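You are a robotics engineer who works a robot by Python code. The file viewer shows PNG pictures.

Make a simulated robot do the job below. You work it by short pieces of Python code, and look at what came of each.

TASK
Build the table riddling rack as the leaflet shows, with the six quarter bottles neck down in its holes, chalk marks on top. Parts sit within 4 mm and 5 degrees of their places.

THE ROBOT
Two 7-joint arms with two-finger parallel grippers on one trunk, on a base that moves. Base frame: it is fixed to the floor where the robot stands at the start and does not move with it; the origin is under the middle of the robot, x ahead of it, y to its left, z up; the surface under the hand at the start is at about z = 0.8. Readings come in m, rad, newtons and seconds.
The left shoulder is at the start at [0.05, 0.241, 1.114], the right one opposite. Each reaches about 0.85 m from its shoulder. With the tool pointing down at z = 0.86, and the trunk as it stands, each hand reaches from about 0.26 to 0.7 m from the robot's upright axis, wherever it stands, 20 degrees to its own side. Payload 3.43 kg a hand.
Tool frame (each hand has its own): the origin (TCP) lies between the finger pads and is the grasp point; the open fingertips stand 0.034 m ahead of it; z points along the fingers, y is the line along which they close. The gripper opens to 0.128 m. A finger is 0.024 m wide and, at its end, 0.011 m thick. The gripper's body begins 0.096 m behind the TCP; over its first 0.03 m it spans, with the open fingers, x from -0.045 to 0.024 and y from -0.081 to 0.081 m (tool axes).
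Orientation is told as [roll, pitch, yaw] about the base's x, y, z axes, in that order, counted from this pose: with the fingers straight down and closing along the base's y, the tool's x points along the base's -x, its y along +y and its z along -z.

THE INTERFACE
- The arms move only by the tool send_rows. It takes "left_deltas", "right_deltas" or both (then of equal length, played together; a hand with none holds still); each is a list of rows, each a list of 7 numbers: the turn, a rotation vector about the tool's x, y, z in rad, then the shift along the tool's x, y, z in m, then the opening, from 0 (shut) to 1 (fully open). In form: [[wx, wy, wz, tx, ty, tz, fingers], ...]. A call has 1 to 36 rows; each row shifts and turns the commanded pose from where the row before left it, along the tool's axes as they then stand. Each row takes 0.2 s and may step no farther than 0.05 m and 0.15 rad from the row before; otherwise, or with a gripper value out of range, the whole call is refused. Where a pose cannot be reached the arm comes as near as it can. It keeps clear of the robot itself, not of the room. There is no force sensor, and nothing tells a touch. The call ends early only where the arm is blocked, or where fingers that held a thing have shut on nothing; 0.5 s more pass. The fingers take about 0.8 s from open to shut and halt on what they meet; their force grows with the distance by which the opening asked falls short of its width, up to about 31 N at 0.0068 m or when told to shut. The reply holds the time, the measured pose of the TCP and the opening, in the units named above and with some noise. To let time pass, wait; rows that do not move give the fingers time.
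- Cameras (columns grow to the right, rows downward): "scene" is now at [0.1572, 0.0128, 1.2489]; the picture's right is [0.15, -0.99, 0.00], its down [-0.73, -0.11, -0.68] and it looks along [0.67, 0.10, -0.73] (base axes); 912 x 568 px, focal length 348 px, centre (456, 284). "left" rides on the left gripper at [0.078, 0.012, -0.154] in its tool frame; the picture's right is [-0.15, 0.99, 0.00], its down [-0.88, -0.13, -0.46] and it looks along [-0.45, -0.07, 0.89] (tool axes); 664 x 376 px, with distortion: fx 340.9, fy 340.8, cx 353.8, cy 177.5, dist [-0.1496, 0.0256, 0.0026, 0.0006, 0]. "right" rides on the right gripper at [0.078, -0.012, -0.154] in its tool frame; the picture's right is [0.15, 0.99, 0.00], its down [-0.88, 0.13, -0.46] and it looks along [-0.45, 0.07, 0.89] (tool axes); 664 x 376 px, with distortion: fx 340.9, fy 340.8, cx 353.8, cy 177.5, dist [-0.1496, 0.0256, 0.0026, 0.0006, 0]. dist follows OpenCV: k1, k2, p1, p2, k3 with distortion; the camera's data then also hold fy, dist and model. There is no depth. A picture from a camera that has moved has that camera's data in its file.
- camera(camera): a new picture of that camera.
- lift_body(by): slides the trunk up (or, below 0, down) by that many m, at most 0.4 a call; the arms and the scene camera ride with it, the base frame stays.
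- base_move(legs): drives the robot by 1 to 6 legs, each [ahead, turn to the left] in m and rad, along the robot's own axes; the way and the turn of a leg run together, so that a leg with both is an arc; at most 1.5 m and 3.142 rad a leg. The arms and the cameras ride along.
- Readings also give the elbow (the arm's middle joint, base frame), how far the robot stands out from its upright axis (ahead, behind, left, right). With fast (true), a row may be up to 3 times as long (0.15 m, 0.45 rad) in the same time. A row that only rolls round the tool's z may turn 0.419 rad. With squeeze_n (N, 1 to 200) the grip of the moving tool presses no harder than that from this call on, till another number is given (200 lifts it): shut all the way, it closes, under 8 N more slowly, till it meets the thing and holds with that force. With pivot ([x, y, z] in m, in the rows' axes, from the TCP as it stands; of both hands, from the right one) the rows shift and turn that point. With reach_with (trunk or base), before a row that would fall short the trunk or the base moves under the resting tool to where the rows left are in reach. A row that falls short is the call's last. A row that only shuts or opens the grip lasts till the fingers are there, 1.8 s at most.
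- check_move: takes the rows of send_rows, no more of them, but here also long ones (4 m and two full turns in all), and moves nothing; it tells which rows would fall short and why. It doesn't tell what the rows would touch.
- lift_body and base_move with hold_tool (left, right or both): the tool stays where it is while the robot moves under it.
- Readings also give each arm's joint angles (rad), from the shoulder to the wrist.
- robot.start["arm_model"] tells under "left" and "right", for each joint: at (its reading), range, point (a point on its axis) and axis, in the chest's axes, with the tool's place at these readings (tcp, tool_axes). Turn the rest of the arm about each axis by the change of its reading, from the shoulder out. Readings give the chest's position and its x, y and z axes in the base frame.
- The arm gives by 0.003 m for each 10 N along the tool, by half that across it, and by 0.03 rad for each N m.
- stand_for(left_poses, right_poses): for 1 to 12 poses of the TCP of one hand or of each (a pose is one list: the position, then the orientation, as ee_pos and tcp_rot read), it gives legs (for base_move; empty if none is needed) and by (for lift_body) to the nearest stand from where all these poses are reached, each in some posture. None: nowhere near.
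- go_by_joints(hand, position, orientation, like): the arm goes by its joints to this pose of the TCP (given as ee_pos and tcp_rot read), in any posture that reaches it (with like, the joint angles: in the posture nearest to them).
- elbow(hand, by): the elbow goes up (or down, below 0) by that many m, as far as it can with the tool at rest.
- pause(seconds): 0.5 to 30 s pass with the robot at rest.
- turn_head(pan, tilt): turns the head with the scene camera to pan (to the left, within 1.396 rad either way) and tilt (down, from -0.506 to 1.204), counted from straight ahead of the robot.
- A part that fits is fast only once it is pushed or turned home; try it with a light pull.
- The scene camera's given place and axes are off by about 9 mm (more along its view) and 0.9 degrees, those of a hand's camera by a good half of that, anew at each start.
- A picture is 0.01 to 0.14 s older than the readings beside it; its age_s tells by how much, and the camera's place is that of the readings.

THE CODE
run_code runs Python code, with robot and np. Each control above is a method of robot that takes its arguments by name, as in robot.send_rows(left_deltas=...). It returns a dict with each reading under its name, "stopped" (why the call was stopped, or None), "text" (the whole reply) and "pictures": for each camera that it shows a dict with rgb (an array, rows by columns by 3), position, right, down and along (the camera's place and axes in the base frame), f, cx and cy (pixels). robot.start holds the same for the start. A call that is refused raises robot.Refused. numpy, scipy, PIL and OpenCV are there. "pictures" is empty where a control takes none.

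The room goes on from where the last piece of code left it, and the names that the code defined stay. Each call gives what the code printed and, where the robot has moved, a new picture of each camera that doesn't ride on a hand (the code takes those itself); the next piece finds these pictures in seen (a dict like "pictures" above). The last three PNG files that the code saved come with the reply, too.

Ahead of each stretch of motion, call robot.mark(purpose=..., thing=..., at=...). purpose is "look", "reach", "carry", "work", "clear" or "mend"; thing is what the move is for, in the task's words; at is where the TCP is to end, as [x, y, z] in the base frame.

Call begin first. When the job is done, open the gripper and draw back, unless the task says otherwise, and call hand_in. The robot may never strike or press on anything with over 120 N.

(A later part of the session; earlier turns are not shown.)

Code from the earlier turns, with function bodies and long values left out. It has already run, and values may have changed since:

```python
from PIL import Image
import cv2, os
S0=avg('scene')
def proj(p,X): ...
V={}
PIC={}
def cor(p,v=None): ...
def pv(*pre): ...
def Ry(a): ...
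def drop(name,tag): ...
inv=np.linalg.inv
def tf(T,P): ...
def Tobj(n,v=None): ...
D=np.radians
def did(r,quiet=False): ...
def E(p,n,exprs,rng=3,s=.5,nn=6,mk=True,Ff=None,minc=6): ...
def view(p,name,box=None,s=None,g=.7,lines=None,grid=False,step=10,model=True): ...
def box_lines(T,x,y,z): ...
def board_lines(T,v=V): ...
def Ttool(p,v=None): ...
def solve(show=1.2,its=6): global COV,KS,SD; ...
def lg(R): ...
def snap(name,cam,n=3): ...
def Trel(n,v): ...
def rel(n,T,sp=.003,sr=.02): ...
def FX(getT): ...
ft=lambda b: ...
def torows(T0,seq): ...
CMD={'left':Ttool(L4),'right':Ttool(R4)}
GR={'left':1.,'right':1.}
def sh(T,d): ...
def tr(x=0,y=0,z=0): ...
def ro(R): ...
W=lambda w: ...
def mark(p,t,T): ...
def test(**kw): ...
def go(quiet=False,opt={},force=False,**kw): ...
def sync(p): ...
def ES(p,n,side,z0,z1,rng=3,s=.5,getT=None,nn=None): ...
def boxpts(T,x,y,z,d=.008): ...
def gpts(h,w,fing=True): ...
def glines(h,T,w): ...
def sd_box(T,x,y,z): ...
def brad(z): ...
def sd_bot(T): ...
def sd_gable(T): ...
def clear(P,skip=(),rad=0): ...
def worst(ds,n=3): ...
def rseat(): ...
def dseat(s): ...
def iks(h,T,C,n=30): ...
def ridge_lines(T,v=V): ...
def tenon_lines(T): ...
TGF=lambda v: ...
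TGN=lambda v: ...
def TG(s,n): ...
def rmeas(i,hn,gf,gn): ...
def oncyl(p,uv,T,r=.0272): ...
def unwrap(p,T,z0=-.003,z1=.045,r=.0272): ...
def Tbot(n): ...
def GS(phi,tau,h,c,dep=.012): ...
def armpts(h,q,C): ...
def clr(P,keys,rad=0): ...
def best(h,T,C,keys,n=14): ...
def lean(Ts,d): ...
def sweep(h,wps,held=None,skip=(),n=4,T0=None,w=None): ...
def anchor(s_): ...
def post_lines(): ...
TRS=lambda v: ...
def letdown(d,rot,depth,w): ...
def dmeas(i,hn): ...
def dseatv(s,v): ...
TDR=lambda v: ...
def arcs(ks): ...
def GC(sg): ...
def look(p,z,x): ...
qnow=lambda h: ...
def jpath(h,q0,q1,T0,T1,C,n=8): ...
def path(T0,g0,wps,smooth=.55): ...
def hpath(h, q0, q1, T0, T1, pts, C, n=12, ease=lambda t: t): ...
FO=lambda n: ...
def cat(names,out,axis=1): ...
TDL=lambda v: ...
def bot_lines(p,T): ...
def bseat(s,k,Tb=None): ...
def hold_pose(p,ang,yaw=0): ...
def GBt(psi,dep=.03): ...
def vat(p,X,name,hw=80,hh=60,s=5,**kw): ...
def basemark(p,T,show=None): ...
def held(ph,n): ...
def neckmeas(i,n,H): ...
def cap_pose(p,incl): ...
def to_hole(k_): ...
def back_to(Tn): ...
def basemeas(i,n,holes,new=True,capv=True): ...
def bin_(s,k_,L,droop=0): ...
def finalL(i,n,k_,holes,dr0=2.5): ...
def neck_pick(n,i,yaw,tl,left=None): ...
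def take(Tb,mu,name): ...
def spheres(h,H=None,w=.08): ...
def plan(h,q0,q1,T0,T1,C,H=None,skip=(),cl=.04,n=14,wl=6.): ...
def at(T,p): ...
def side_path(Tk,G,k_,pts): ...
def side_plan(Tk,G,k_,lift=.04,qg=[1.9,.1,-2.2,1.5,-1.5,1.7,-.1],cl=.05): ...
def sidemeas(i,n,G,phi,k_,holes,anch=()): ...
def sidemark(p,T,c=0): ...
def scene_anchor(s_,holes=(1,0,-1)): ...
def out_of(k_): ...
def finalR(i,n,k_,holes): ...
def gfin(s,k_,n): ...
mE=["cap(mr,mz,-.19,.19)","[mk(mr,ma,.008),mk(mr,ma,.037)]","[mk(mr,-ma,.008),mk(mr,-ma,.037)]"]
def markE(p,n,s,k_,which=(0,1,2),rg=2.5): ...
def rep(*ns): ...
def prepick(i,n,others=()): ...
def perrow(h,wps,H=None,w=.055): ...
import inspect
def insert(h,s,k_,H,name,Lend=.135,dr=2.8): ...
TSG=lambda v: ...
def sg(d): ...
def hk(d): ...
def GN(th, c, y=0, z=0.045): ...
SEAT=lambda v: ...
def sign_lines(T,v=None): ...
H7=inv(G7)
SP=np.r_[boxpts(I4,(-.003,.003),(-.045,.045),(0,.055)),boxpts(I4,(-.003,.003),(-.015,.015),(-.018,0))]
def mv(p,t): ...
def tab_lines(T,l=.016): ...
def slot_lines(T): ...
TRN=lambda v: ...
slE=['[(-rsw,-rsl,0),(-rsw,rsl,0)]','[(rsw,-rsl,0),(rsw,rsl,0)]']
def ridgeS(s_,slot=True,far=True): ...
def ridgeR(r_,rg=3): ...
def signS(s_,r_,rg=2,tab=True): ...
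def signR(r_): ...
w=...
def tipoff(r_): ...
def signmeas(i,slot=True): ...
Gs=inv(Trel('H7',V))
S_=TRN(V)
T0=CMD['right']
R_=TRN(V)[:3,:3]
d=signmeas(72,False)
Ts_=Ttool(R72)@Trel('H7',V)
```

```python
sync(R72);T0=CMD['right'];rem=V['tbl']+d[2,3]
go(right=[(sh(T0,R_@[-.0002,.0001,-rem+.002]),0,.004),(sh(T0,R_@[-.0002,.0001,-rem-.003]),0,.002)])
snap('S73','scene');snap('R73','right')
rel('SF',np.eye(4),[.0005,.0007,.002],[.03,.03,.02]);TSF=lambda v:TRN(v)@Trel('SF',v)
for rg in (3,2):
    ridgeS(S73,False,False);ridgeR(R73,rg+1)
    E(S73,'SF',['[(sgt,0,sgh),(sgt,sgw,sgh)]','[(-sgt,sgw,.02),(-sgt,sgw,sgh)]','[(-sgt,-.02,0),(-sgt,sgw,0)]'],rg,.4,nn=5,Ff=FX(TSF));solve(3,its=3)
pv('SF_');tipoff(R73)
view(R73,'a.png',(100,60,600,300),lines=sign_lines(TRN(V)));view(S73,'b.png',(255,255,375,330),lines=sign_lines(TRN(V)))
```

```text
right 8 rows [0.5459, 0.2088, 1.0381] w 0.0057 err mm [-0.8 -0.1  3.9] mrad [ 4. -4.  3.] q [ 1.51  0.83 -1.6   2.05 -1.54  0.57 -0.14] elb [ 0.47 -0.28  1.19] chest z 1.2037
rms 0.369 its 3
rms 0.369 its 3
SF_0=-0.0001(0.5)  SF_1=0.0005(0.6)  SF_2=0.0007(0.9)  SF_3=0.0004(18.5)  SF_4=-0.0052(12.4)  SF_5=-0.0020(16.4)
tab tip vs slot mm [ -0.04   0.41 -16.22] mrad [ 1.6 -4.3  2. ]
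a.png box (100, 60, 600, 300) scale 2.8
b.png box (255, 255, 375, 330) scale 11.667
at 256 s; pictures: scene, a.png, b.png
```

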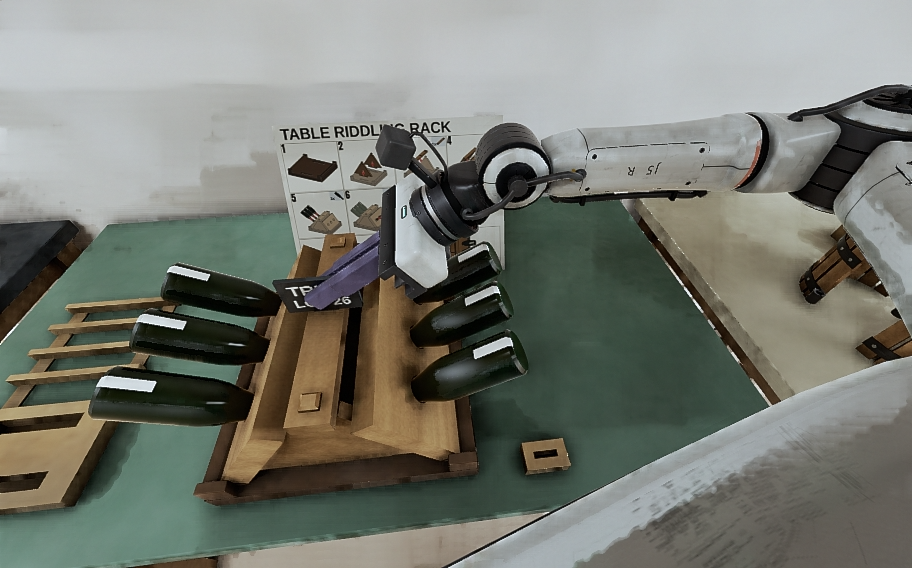

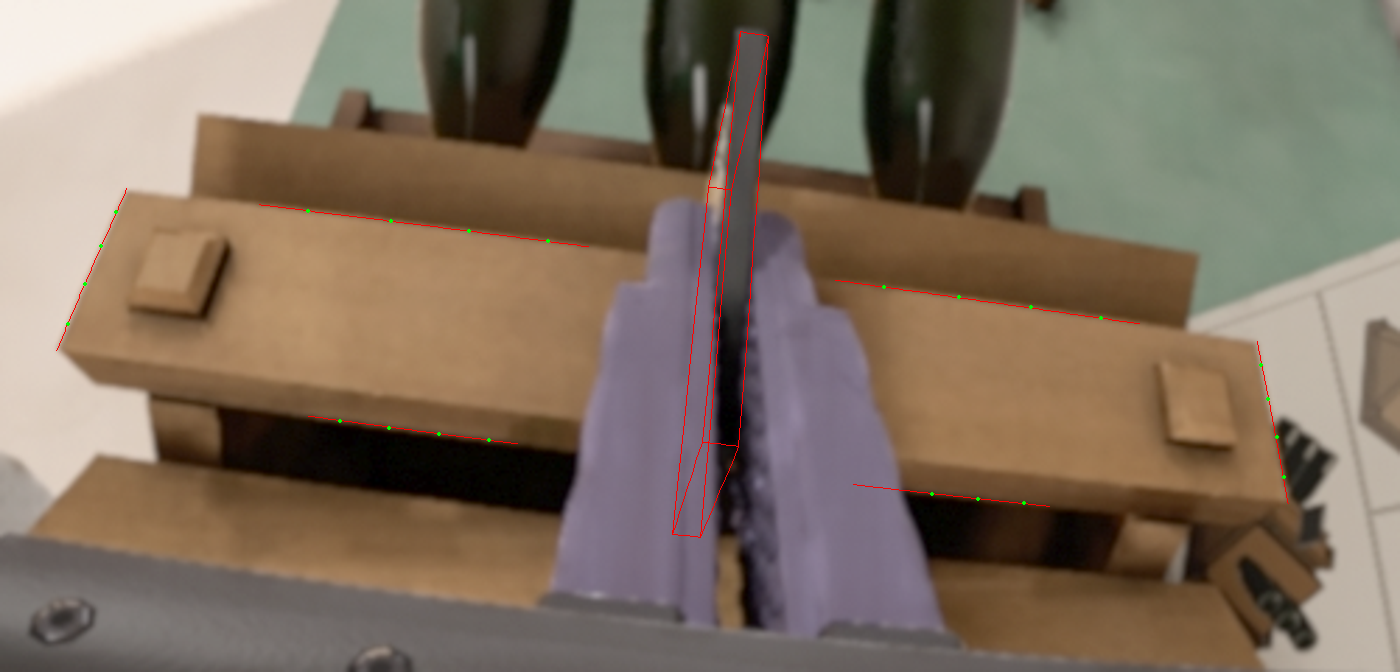

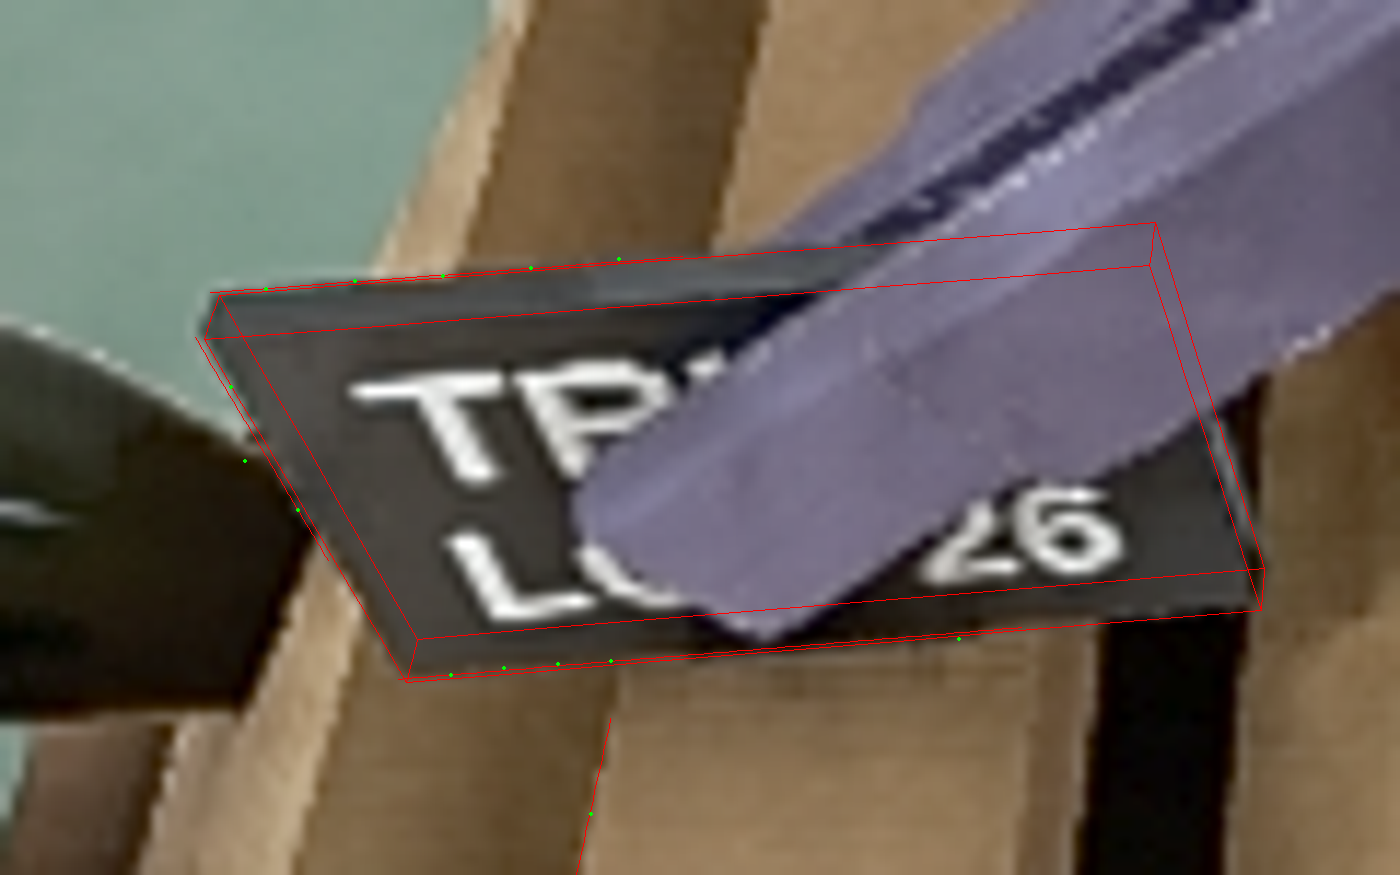

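```python
T1=sh(CMD['right'],[0,0,.0035]);back=T1@tr(0,0,-.075);park=T1.copy();park[:3,3]=[.52,-.07,1.14]
mark('clear','sign',park)
wz=[(T1@tr(0,0,-.004),W(.035),.004),(back,W(.06),.025),(sh(back,[-.008,-.09,.04]),W(.075),.04),(park,W(.075),.04)]
print(test(right=[(T1,0,.004)]+wz));sweep('right',wz,w=.075)
r=robot.send_rows(right_deltas=torows(CMD['right'],[(T1,0)])+[[0,0,0,0,0,0,W(.03)]]);CMD['right']=T1;GR['right']=W(.03);did(r,True);print(r['right_grip_width'],r['stopped']);assert r['right_grip_width']>.02
go(right=wz[1:])
snap('S74','scene',5);snap('R74','right');snap('L74','left')
view(S74,'a.png',(60,200,600,520),model=False);view(L74,'b.png',model=False);view(R74,'c.png',model=False)
```

```text
every row is in reach
hand [('ridge', 12), ('DL', 53), ('DR', 56), ('gF', 57)]
0.0297 None
right 11 rows [0.5182, -0.0702, 1.1409] w 0.0753 err mm [-1.8 -0.2  0.9] mrad [ 3.  6. -0.] q [ 1.5   1.67 -1.26  2.08 -0.69  1.18 -0.95] elb [ 0.25 -0.42  1.21] chest z 1.2032
a.png box (60, 200, 600, 520) scale 2.593
b.png box (0, 0, 664, 376) scale 2.108
c.png box (0, 0, 664, 376) scale 2.108
at 260 s; pictures: scene, a.png, b.png, c.png
```

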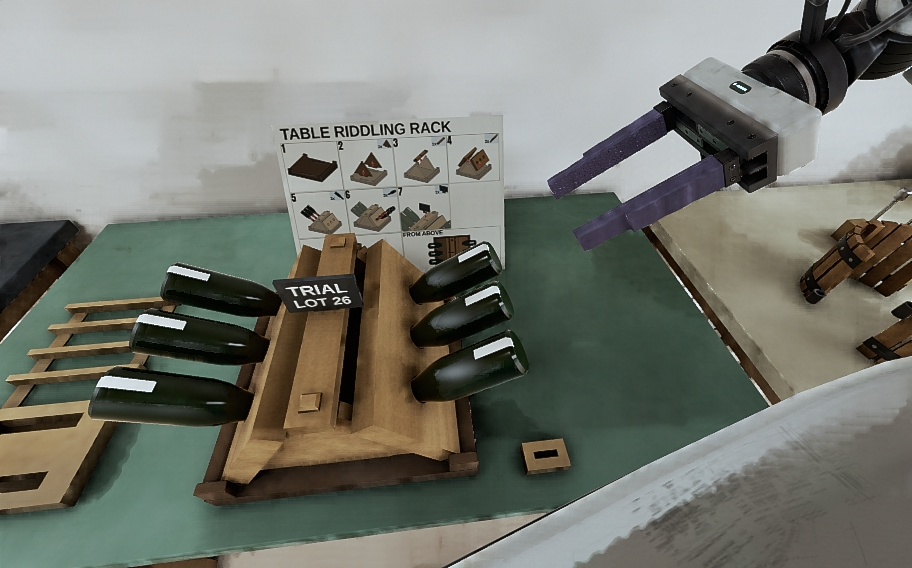

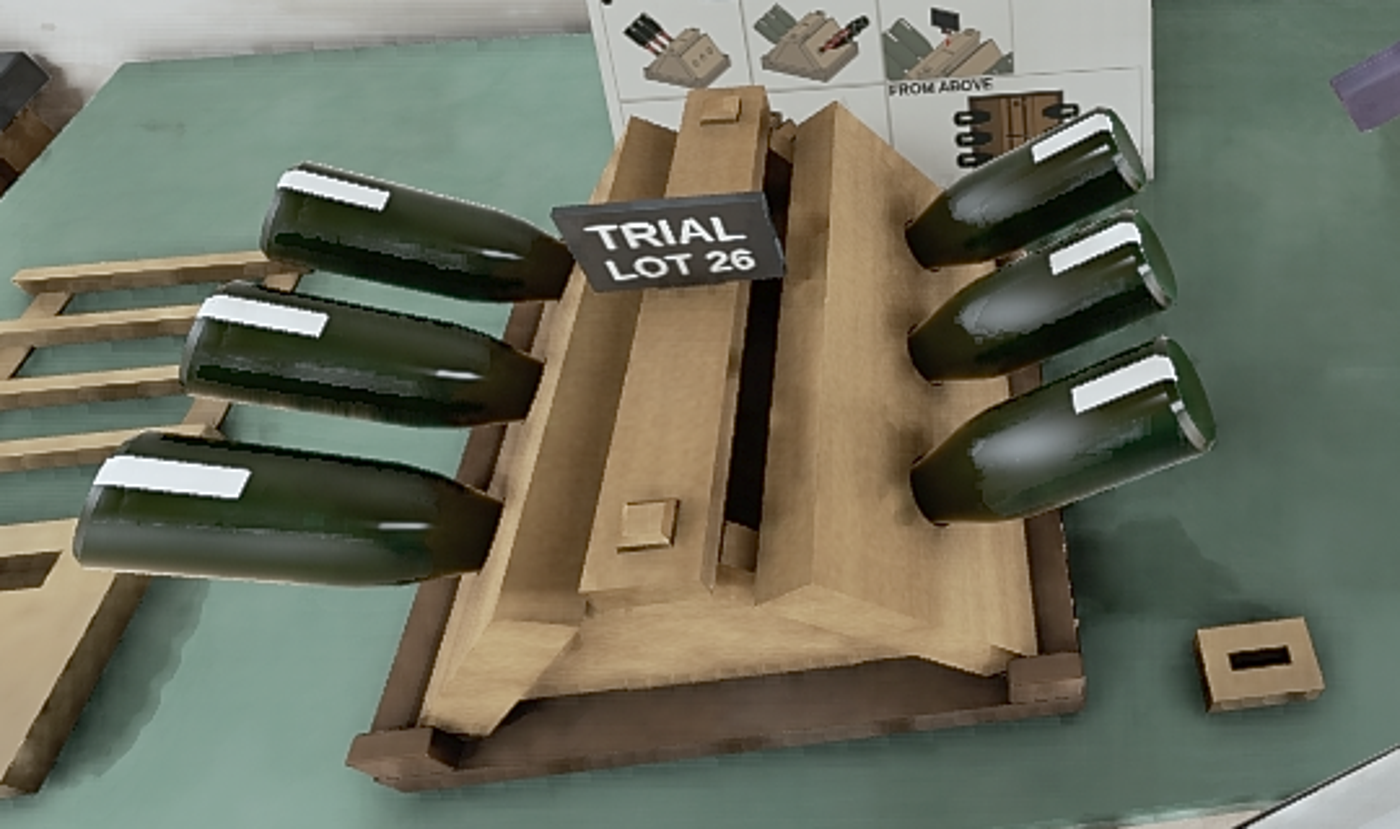

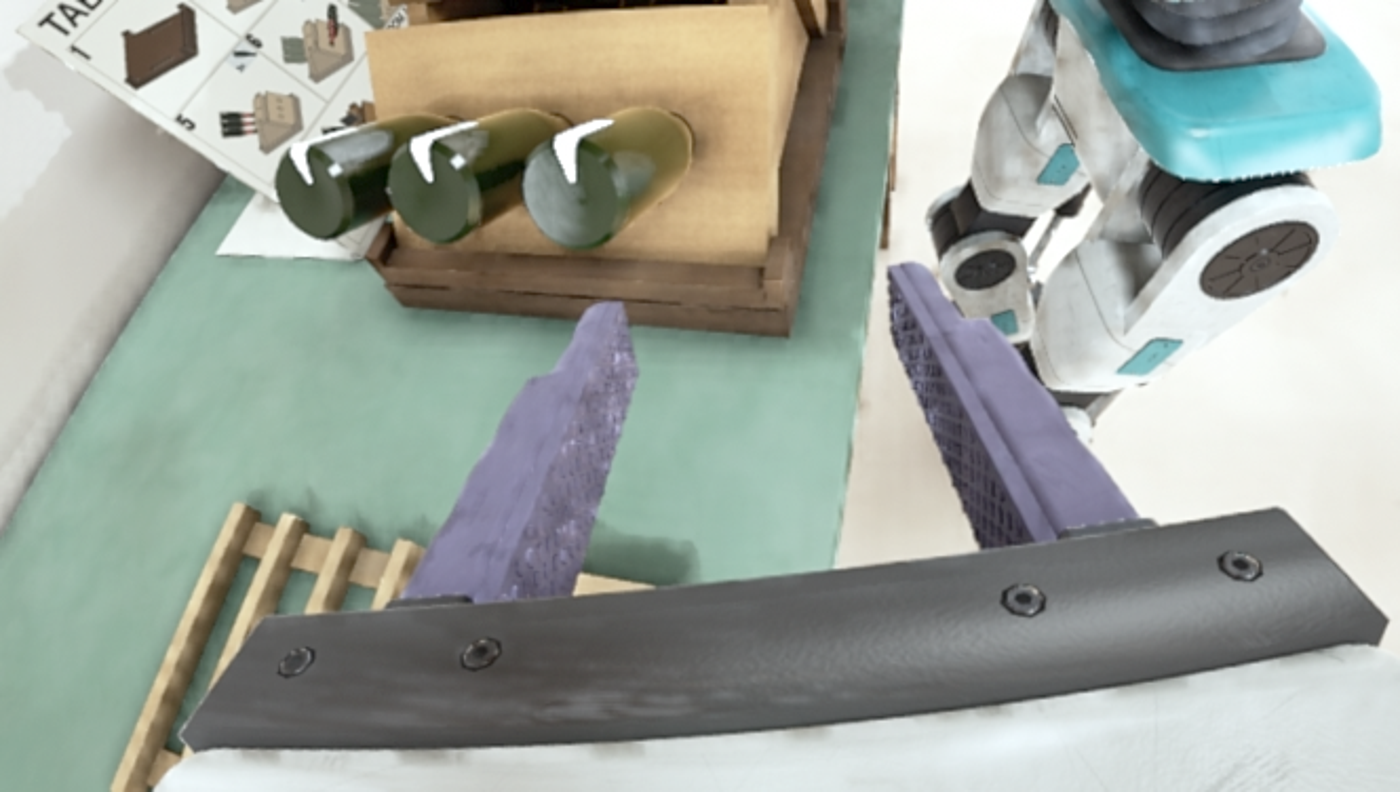

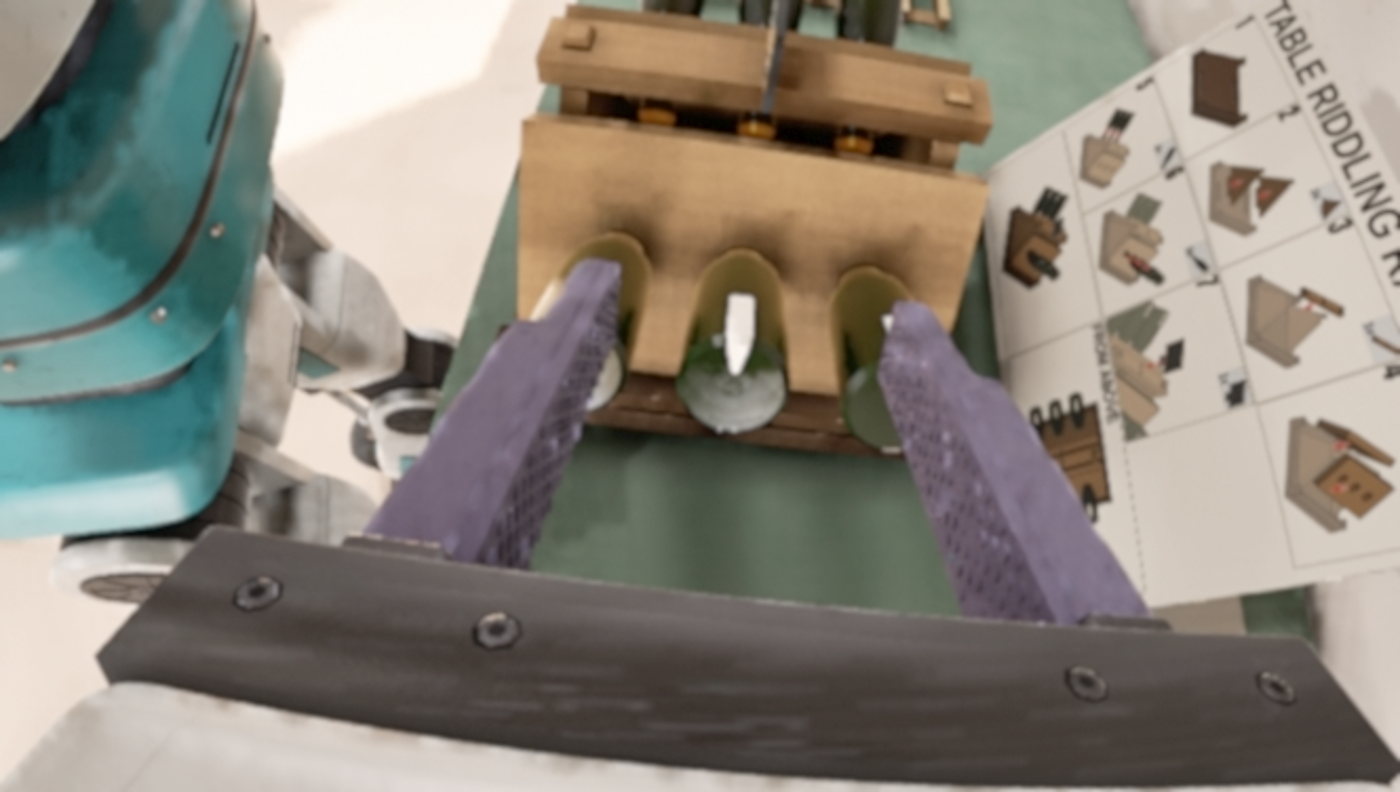

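```python
X=np.array([.78,.03,.85])
for n,p in PIC.items():
    c_=cor(p);dd=(X-c_['position'])@np.array(c_['along']);uv=proj(c_,X);H_,W_=p['rgb'].shape[:2]
    if n[0]!='S' and dd>0.05 and 0<uv[0]<W_ and 0<uv[1]<250 and np.linalg.norm(X-c_['position'])<1.7*dd: print(n,uv.round(),round(dd,2),end='; ')
view(S52,'a.png',(270,110,510,280),model=False)
vat(S0,X,'b.png',70,45,10,model=False)
view(R74,'c.png',(460,0,664,300),model=False);Image.open('c.png').rotate(80,expand=True,resample=Image.BICUBIC).save('c.png')
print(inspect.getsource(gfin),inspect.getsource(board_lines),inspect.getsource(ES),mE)
```

```text
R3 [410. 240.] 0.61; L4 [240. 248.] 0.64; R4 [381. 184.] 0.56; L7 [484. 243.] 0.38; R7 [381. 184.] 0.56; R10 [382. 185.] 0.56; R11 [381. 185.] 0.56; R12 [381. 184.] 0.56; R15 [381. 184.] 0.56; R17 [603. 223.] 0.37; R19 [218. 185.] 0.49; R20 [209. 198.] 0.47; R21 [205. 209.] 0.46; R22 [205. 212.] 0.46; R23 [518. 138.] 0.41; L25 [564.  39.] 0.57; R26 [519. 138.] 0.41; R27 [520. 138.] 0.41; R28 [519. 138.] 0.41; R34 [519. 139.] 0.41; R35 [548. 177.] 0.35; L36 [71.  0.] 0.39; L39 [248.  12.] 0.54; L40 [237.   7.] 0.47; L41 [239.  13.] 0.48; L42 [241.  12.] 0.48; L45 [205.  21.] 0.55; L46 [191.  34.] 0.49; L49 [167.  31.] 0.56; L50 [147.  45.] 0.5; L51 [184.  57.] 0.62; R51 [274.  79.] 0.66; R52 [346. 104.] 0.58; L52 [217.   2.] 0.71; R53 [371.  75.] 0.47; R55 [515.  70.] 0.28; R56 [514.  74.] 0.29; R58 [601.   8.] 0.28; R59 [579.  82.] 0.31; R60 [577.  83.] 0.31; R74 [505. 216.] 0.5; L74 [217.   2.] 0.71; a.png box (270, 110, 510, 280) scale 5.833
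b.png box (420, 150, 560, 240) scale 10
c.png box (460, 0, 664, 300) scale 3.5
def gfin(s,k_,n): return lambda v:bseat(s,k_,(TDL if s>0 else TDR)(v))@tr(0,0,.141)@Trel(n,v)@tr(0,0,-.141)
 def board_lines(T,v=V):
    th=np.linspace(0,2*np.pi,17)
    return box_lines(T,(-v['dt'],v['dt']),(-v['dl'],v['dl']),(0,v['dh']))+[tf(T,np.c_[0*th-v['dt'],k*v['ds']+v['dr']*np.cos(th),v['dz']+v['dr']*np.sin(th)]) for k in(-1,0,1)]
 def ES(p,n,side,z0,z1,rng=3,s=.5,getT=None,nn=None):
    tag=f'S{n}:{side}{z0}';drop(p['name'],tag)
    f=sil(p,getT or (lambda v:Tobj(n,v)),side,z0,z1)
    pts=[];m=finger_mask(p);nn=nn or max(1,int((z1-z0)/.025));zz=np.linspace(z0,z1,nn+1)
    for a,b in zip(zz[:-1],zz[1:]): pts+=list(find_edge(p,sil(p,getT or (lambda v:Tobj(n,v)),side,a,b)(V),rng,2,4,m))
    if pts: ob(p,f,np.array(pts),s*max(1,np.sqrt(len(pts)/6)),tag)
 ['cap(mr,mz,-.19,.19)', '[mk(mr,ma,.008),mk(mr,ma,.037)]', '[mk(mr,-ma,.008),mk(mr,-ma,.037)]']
at 260 s; pictures: a.png, b.png, c.png
```

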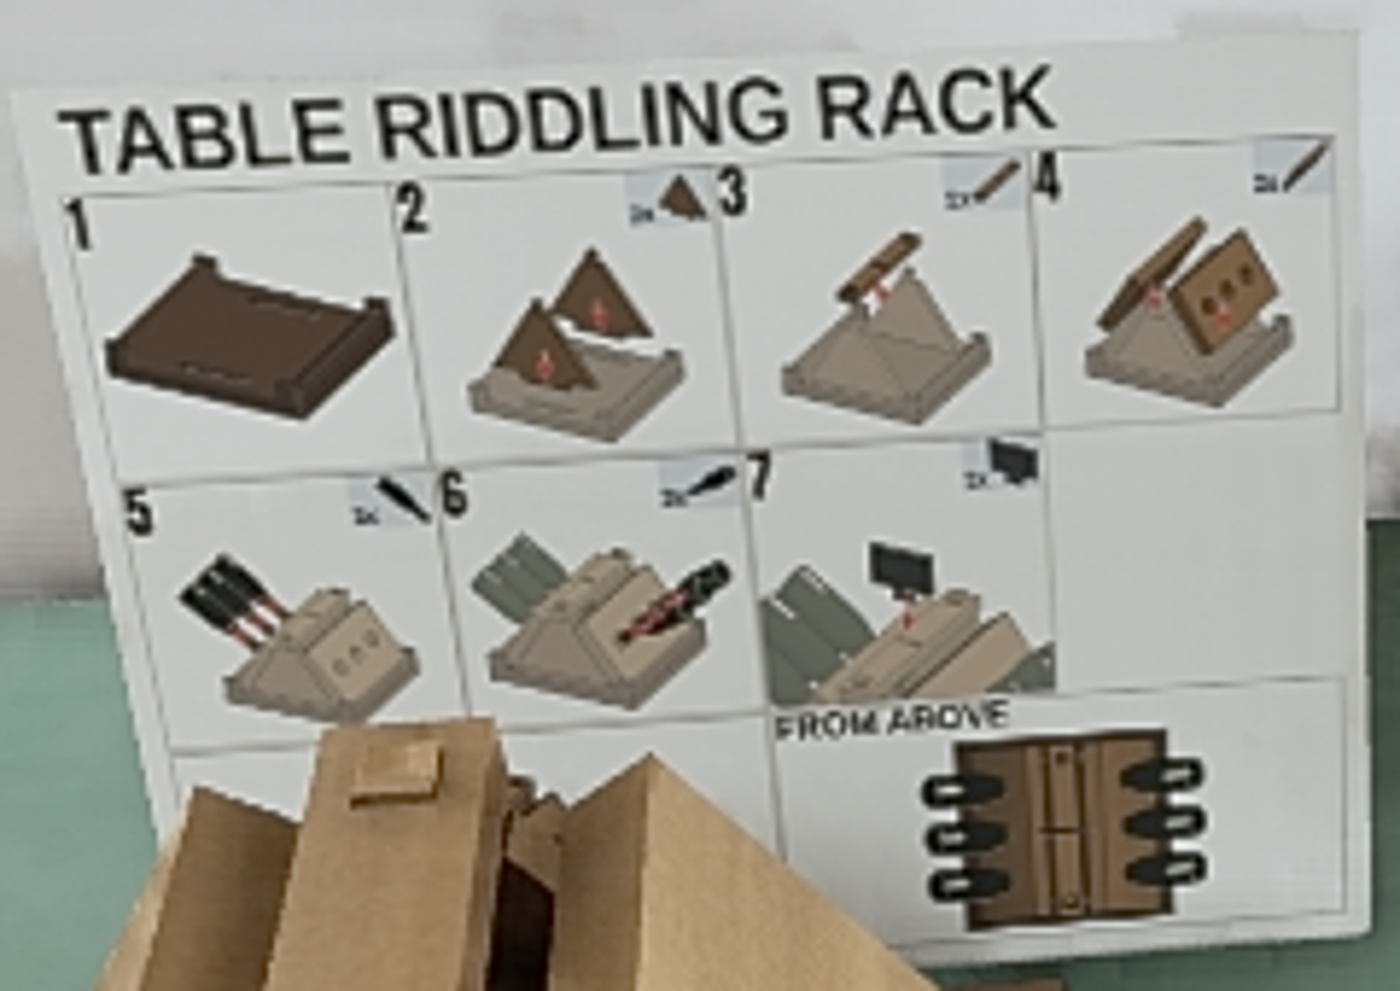

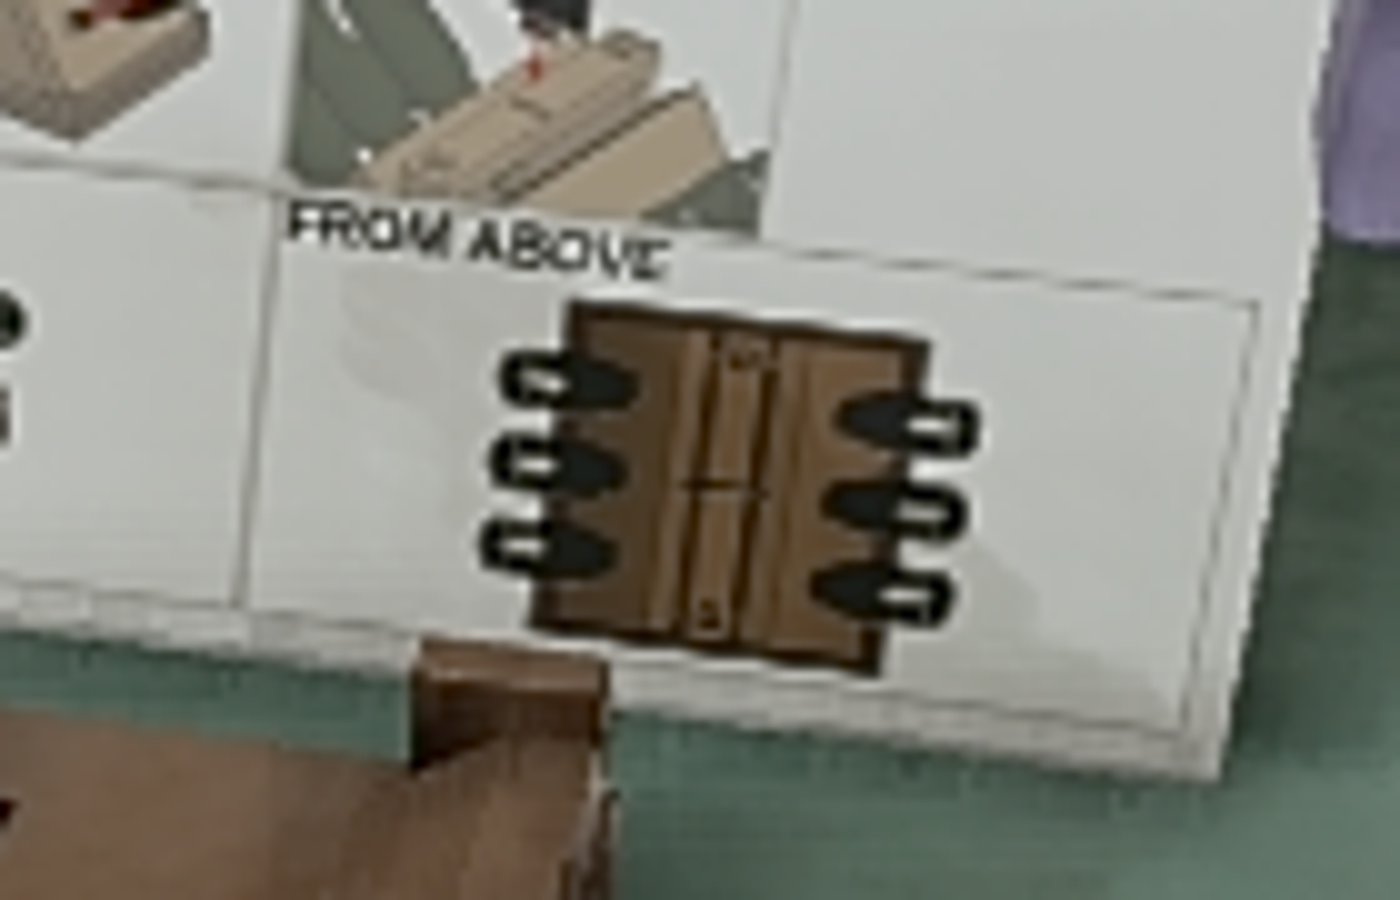

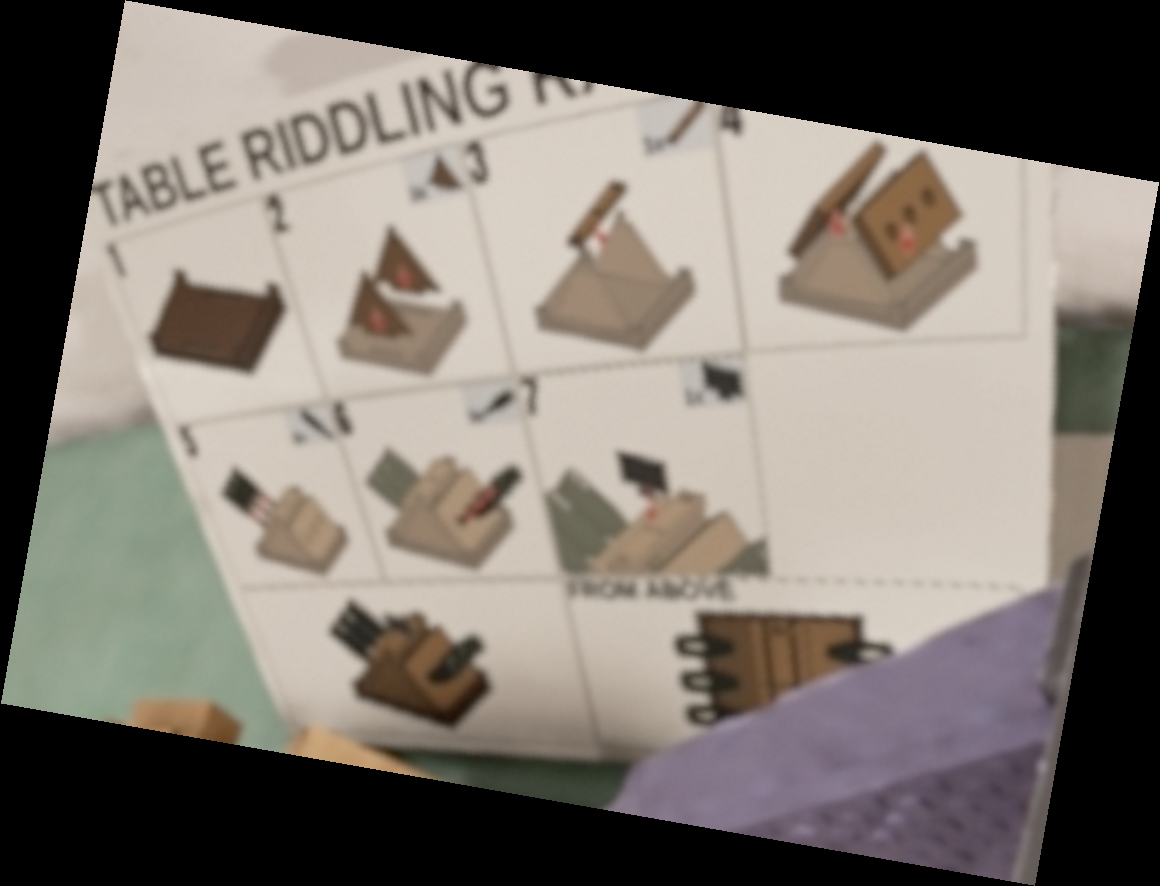

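```python
ridgeS(S74,False,True);scene_anchor(S74,());ridgeR(R74,4);solve(3,its=2)
SL={'F1':(1,1),'F2':(1,0),'F3':(1,-1),'F4':(-1,1),'F5':(-1,0),'F6':(-1,-1)}
SL={'fin'+n:v for n,v in SL.items()}
for n in SL: rel(n,ro(Ry(D(2.8))),[.0005,.0005,.003],[.03,.03,.06])
drop('S73','ESF:[(-sgt,sgw,.02),(-sgt,sgw,sgh)]');rel('SE',np.eye(4),[.0005,.0007,.002],[.03,.04,.02]);TSE=lambda v:TRN(v)@Trel('SE',v)
E(L74,'B',["[(-bl,bw,0),(-.06,bw,0)]","[(0,bw,0),(bl,bw,0)]","[(-bl,bw,0),(-bl,0,0)]"],3,.8)
E(L74,'DLs',["[(-dt,-dl,dh),(-dt,dl,dh)]","[(-dt,-dl,.04),(-dt,-dl,dh)]"],3,.6,Ff=FX(TDL))
for rg in (2.5,2):
    for n,(s,k_) in SL.items():
        markE(S74,n,s,k_,rg=rg)
        if s>0 or k_==-1:
            for sd in (1,-1): ES(S74,n,sd,.05,.085,rg,.8,gfin(s,k_,n),nn=2)
        if s>0: E(L74,n,['cap(.0262,.002,1.9,4.4)'],rg+1,.9,nn=4,Ff=FX(gfin(s,k_,n)))
    markE(R74,'finF5',-1,0,rg=rg+1);markE(R63,'finF5',-1,0,rg=4)
    for sd in (1,-1): ES(R65,'finF6',sd,.08,.11,rg,1.2,gfin(-1,-1,'finF6'));ES(R63,'finF4',sd,.01,.06,rg+1,1.2,gfin(-1,1,'finF4'))
    E(S74,'SE',['[(sgt,-sgw,sgh),(sgt,sgw,sgh)]','[(-sgt,sgw,.035),(-sgt,sgw,sgh)]','[(-sgt,-.02,0),(-sgt,sgw,0)]'],rg,.4,nn=4,Ff=FX(TSE))
    solve(3,its=3)
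rep(*SL);pv('SE_')
Ls=board_lines(TDL(V))[:6]+board_lines(TDR(V))[:6]+ridge_lines(TRS(V))+sign_lines(TRN(V))+box_lines(Tobj('K'),(-.018,.018),(-.03,.03),(0,.02))
view(S74,'a.png',(75,215,585,515),lines=Ls);view(R74,'b.png',(220,0,490,230),lines=Ls);view(L74,'c.png',(110,0,420,180),lines=Ls)
```

```text
rms 0.368 its 2
rms 0.365 its 3
rms 0.364 its 3
finF1 neck mm [-0.1  0.1  0.2] +- 1.0 deg side,droop,roll [-0.5  3.5 -0.1] +- [0.6 0.6 1.7]
finF2 neck mm [ 0.  -0.1  0. ] +- 0.8 deg side,droop,roll [-0.2  3.4  1. ] +- [0.5 0.6 1.3]
finF3 neck mm [ 0.1 -0.3 -0.1] +- 0.8 deg side,droop,roll [-0.2  3.4  2.3] +- [0.5 0.6 1.1]
finF4 neck mm [-0.  -0.  -0.9] +- 1.4 deg side,droop,roll [-0.8  3.5 -2.1] +- [0.8 1.  2. ]
finF5 neck mm [-0.1 -0.  -0.3] +- 0.6 deg side,droop,roll [-0.6  3.5 -1.9] +- [0.5 0.5 1.7]
finF6 neck mm [-0.1  0.  -1. ] +- 1.1 deg side,droop,roll [-0.1  3.2  0.6] +- [0.6 0.8 1.6]
SE_0=-0.0001(0.5)  SE_1=0.0003(0.6)  SE_2=0.0002(0.8)  SE_3=-0.0077(17.7)  SE_4=0.0083(12.7)  SE_5=-0.0032(16.7)
a.png box (75, 215, 585, 515) scale 2.745
b.png box (220, 0, 490, 230) scale 4.565
c.png box (110, 0, 420, 180) scale 4.516
at 260 s; pictures: a.png, b.png, c.png
```

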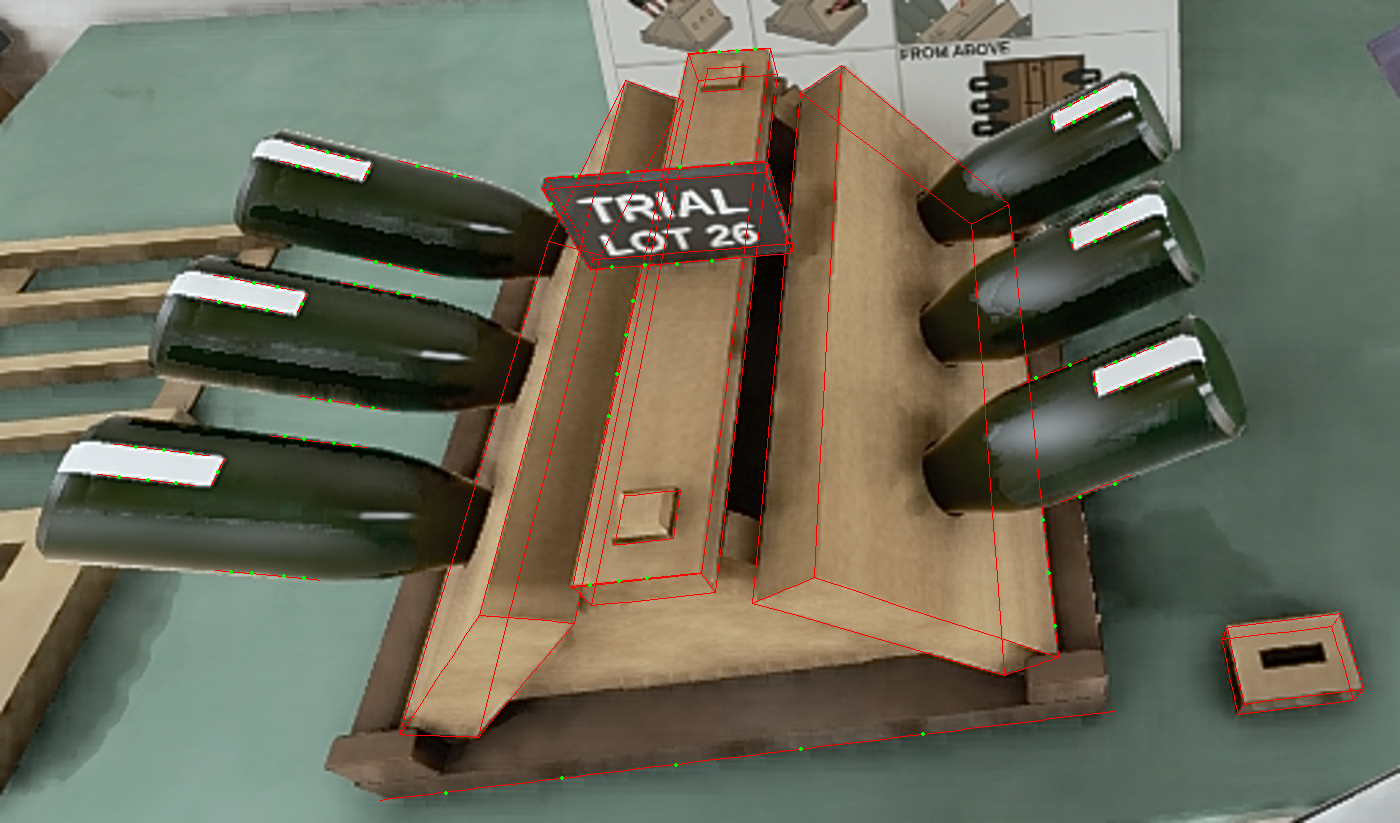

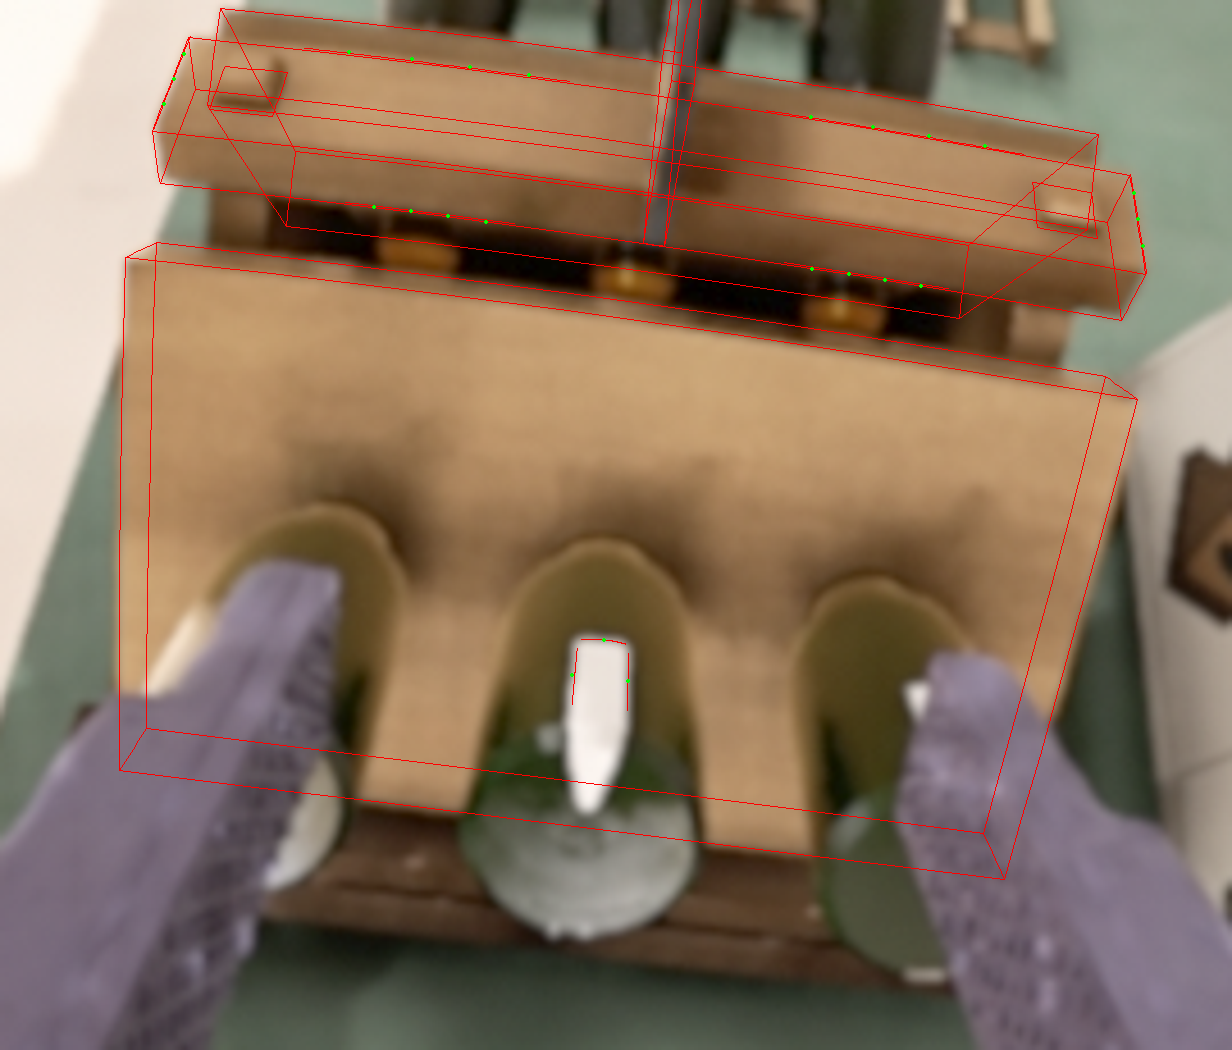

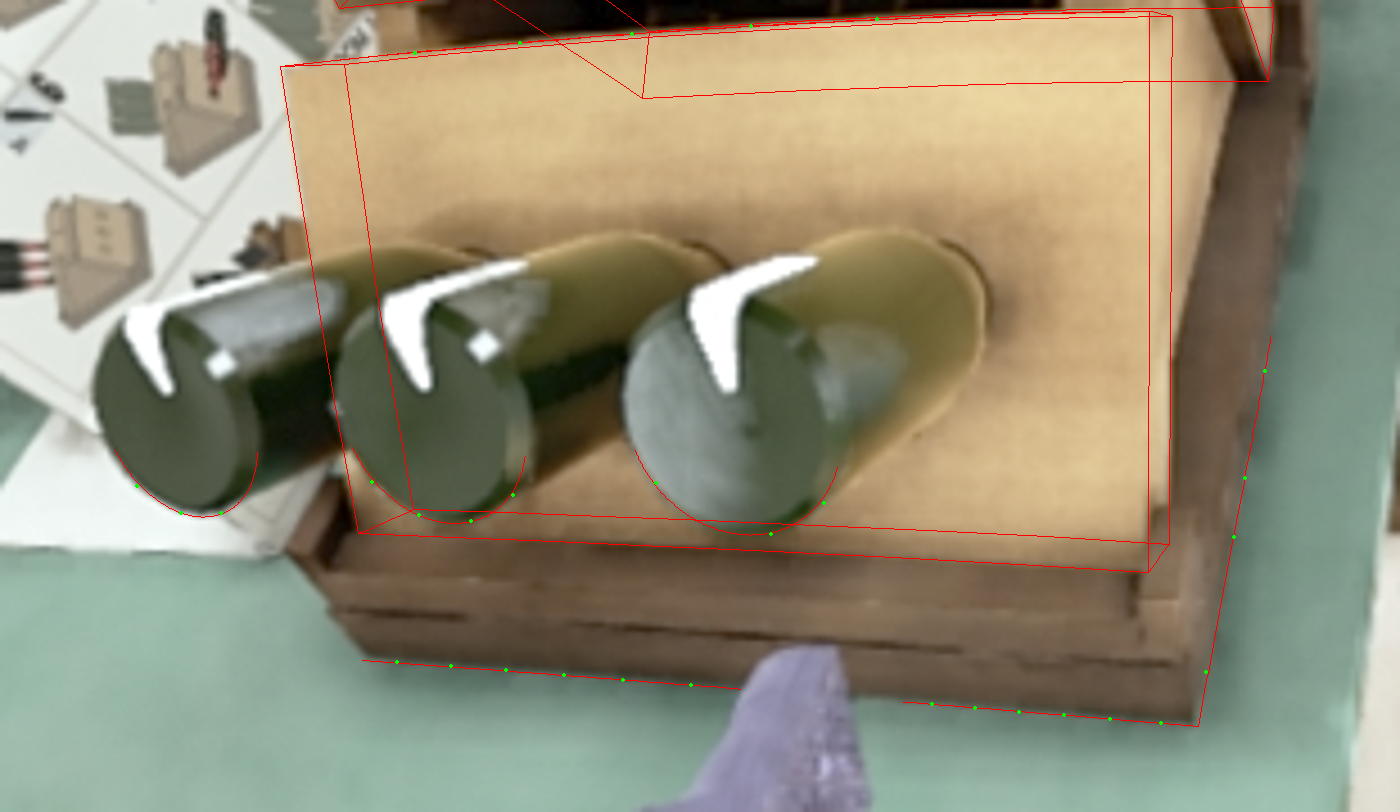

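```python
def shift(a,b,box):
    x0,y0,x1,y1=box;A=a['rgb'][y0:y1,x0:x1].mean(2).astype(np.float32);B=b['rgb'][y0:y1,x0:x1].mean(2).astype(np.float32)
    M=np.eye(2,3,dtype=np.float32);cc,M=cv2.findTransformECC(A,B,M,cv2.MOTION_TRANSLATION,(3,100,1e-6),None,3);return M[:,2].round(2),round(cc,3)
for nm,box in dict(far=(128,58,175,116),mid=(182,55,232,118),near=(245,52,300,120),base=(340,110,390,165),board=(345,0,400,50)).items(): print('L52->L74',nm,shift(L52,L74,box))
for a in ('S52','S61','S66'):
    for nm,box in dict(Lnear=(85,360,165,425),Lmid=(125,305,195,355),Lfar=(158,258,220,303),base=(190,470,250,510),Rfar=(450,240,503,275),Rmid=(460,282,515,322),Rnear=(468,330,530,380)).items():
        try: print(a,nm,shift(PIC[a],S74,box),end=' | ')
        except Exception as e: pass
    print()
for n,(s,k_) in SL.items():
    T=gfin(s,k_,n)(V);r0=np.degrees(lg(Trel(n,V)[:3,:3]))[2]
    print(n,[(p['name'],round(sidemark(p,T)[0]+r0,1),sidemark(p,T)[1]) for p in ((S74,S66) if s>0 or k_==1 else (S74,S66,R74 if k_==0 else R65))])
```

```text
L52->L74 far (array([-0.  ,  0.19], dtype=float32), 0.995)
L52->L74 mid (array([0.07, 0.26], dtype=float32), 0.995)
L52->L74 near (array([0.22, 0.27], dtype=float32), 0.993)
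L52->L74 base (array([-0.03,  0.13], dtype=float32), 0.982)
L52->L74 board (array([0.39, 0.54], dtype=float32), 0.989)
S52 Lnear (array([-0.39,  0.15], dtype=float32), 0.995) | S52 Lmid (array([-0.36,  0.1 ], dtype=float32), 0.996) | S52 Lfar (array([-0.19,  0.05], dtype=float32), 0.997) | S52 base (array([-0.35,  0.47], dtype=float32), 0.95) | S52 Rfar (array([  5.21, -18.29], dtype=float32), 0.541) | S52 Rmid (array([ -8.26, -23.55], dtype=float32), 0.427) | S52 Rnear (array([-10.17,  -1.54], dtype=float32), 0.244) | 
S61 Lnear (array([-0.86, -0.37], dtype=float32), 0.994) | S61 Lmid (array([-0.62, -0.45], dtype=float32), 0.992) | S61 Lfar (array([-0.36, -0.54], dtype=float32), 0.993) | S61 base (array([-0.4 , -0.16], dtype=float32), 0.976) | S61 Rfar (array([ 1.04, -0.06], dtype=float32), 0.956) | S61 Rmid (array([ 1.38, -0.2 ], dtype=float32), 0.976) | S61 Rnear (array([-11.62,  -2.79], dtype=float32), 0.458) | 
S66 Lnear (array([-0.85, -0.39], dtype=float32), 0.994) | S66 Lmid (array([-0.62, -0.5 ], dtype=float32), 0.993) | S66 Lfar (array([-0.34, -0.56], dtype=float32), 0.993) | S66 base (array([-0.38, -0.19], dtype=float32), 0.976) | S66 Rfar (array([ 0.16, -0.53], dtype=float32), 0.992) | S66 Rmid (array([ 0.2 , -0.53], dtype=float32), 0.992) | S66 Rnear (array([ 0.22, -0.58], dtype=float32), 0.994) | 
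finF1 [('S74', np.float64(-1.0), 27.4), ('S66', np.float64(-2.7), 28.4)]
finF2 [('S74', np.float64(0.4), 26.4), ('S66', np.float64(-0.8), 27.2)]
finF3 [('S74', np.float64(2.0), 25.9), ('S66', np.float64(0.8), 26.3)]
finF4 [('S74', np.float64(-0.7), 28.3), ('S66', np.float64(-1.3), 27.7)]
finF5 [('S74', np.float64(-1.1), 27.0), ('S66', np.float64(-1.4), 26.7), ('R74', np.float64(-2.5), 27.6)]
finF6 [('S74', np.float64(1.3), 26.9), ('S66', np.float64(1.0), 26.9), ('R65', np.float64(-0.0), 25.7)]
at 260 s; pictures: none, as the robot has not moved
```

Request:
hand_in()

```text
Handed in.
```

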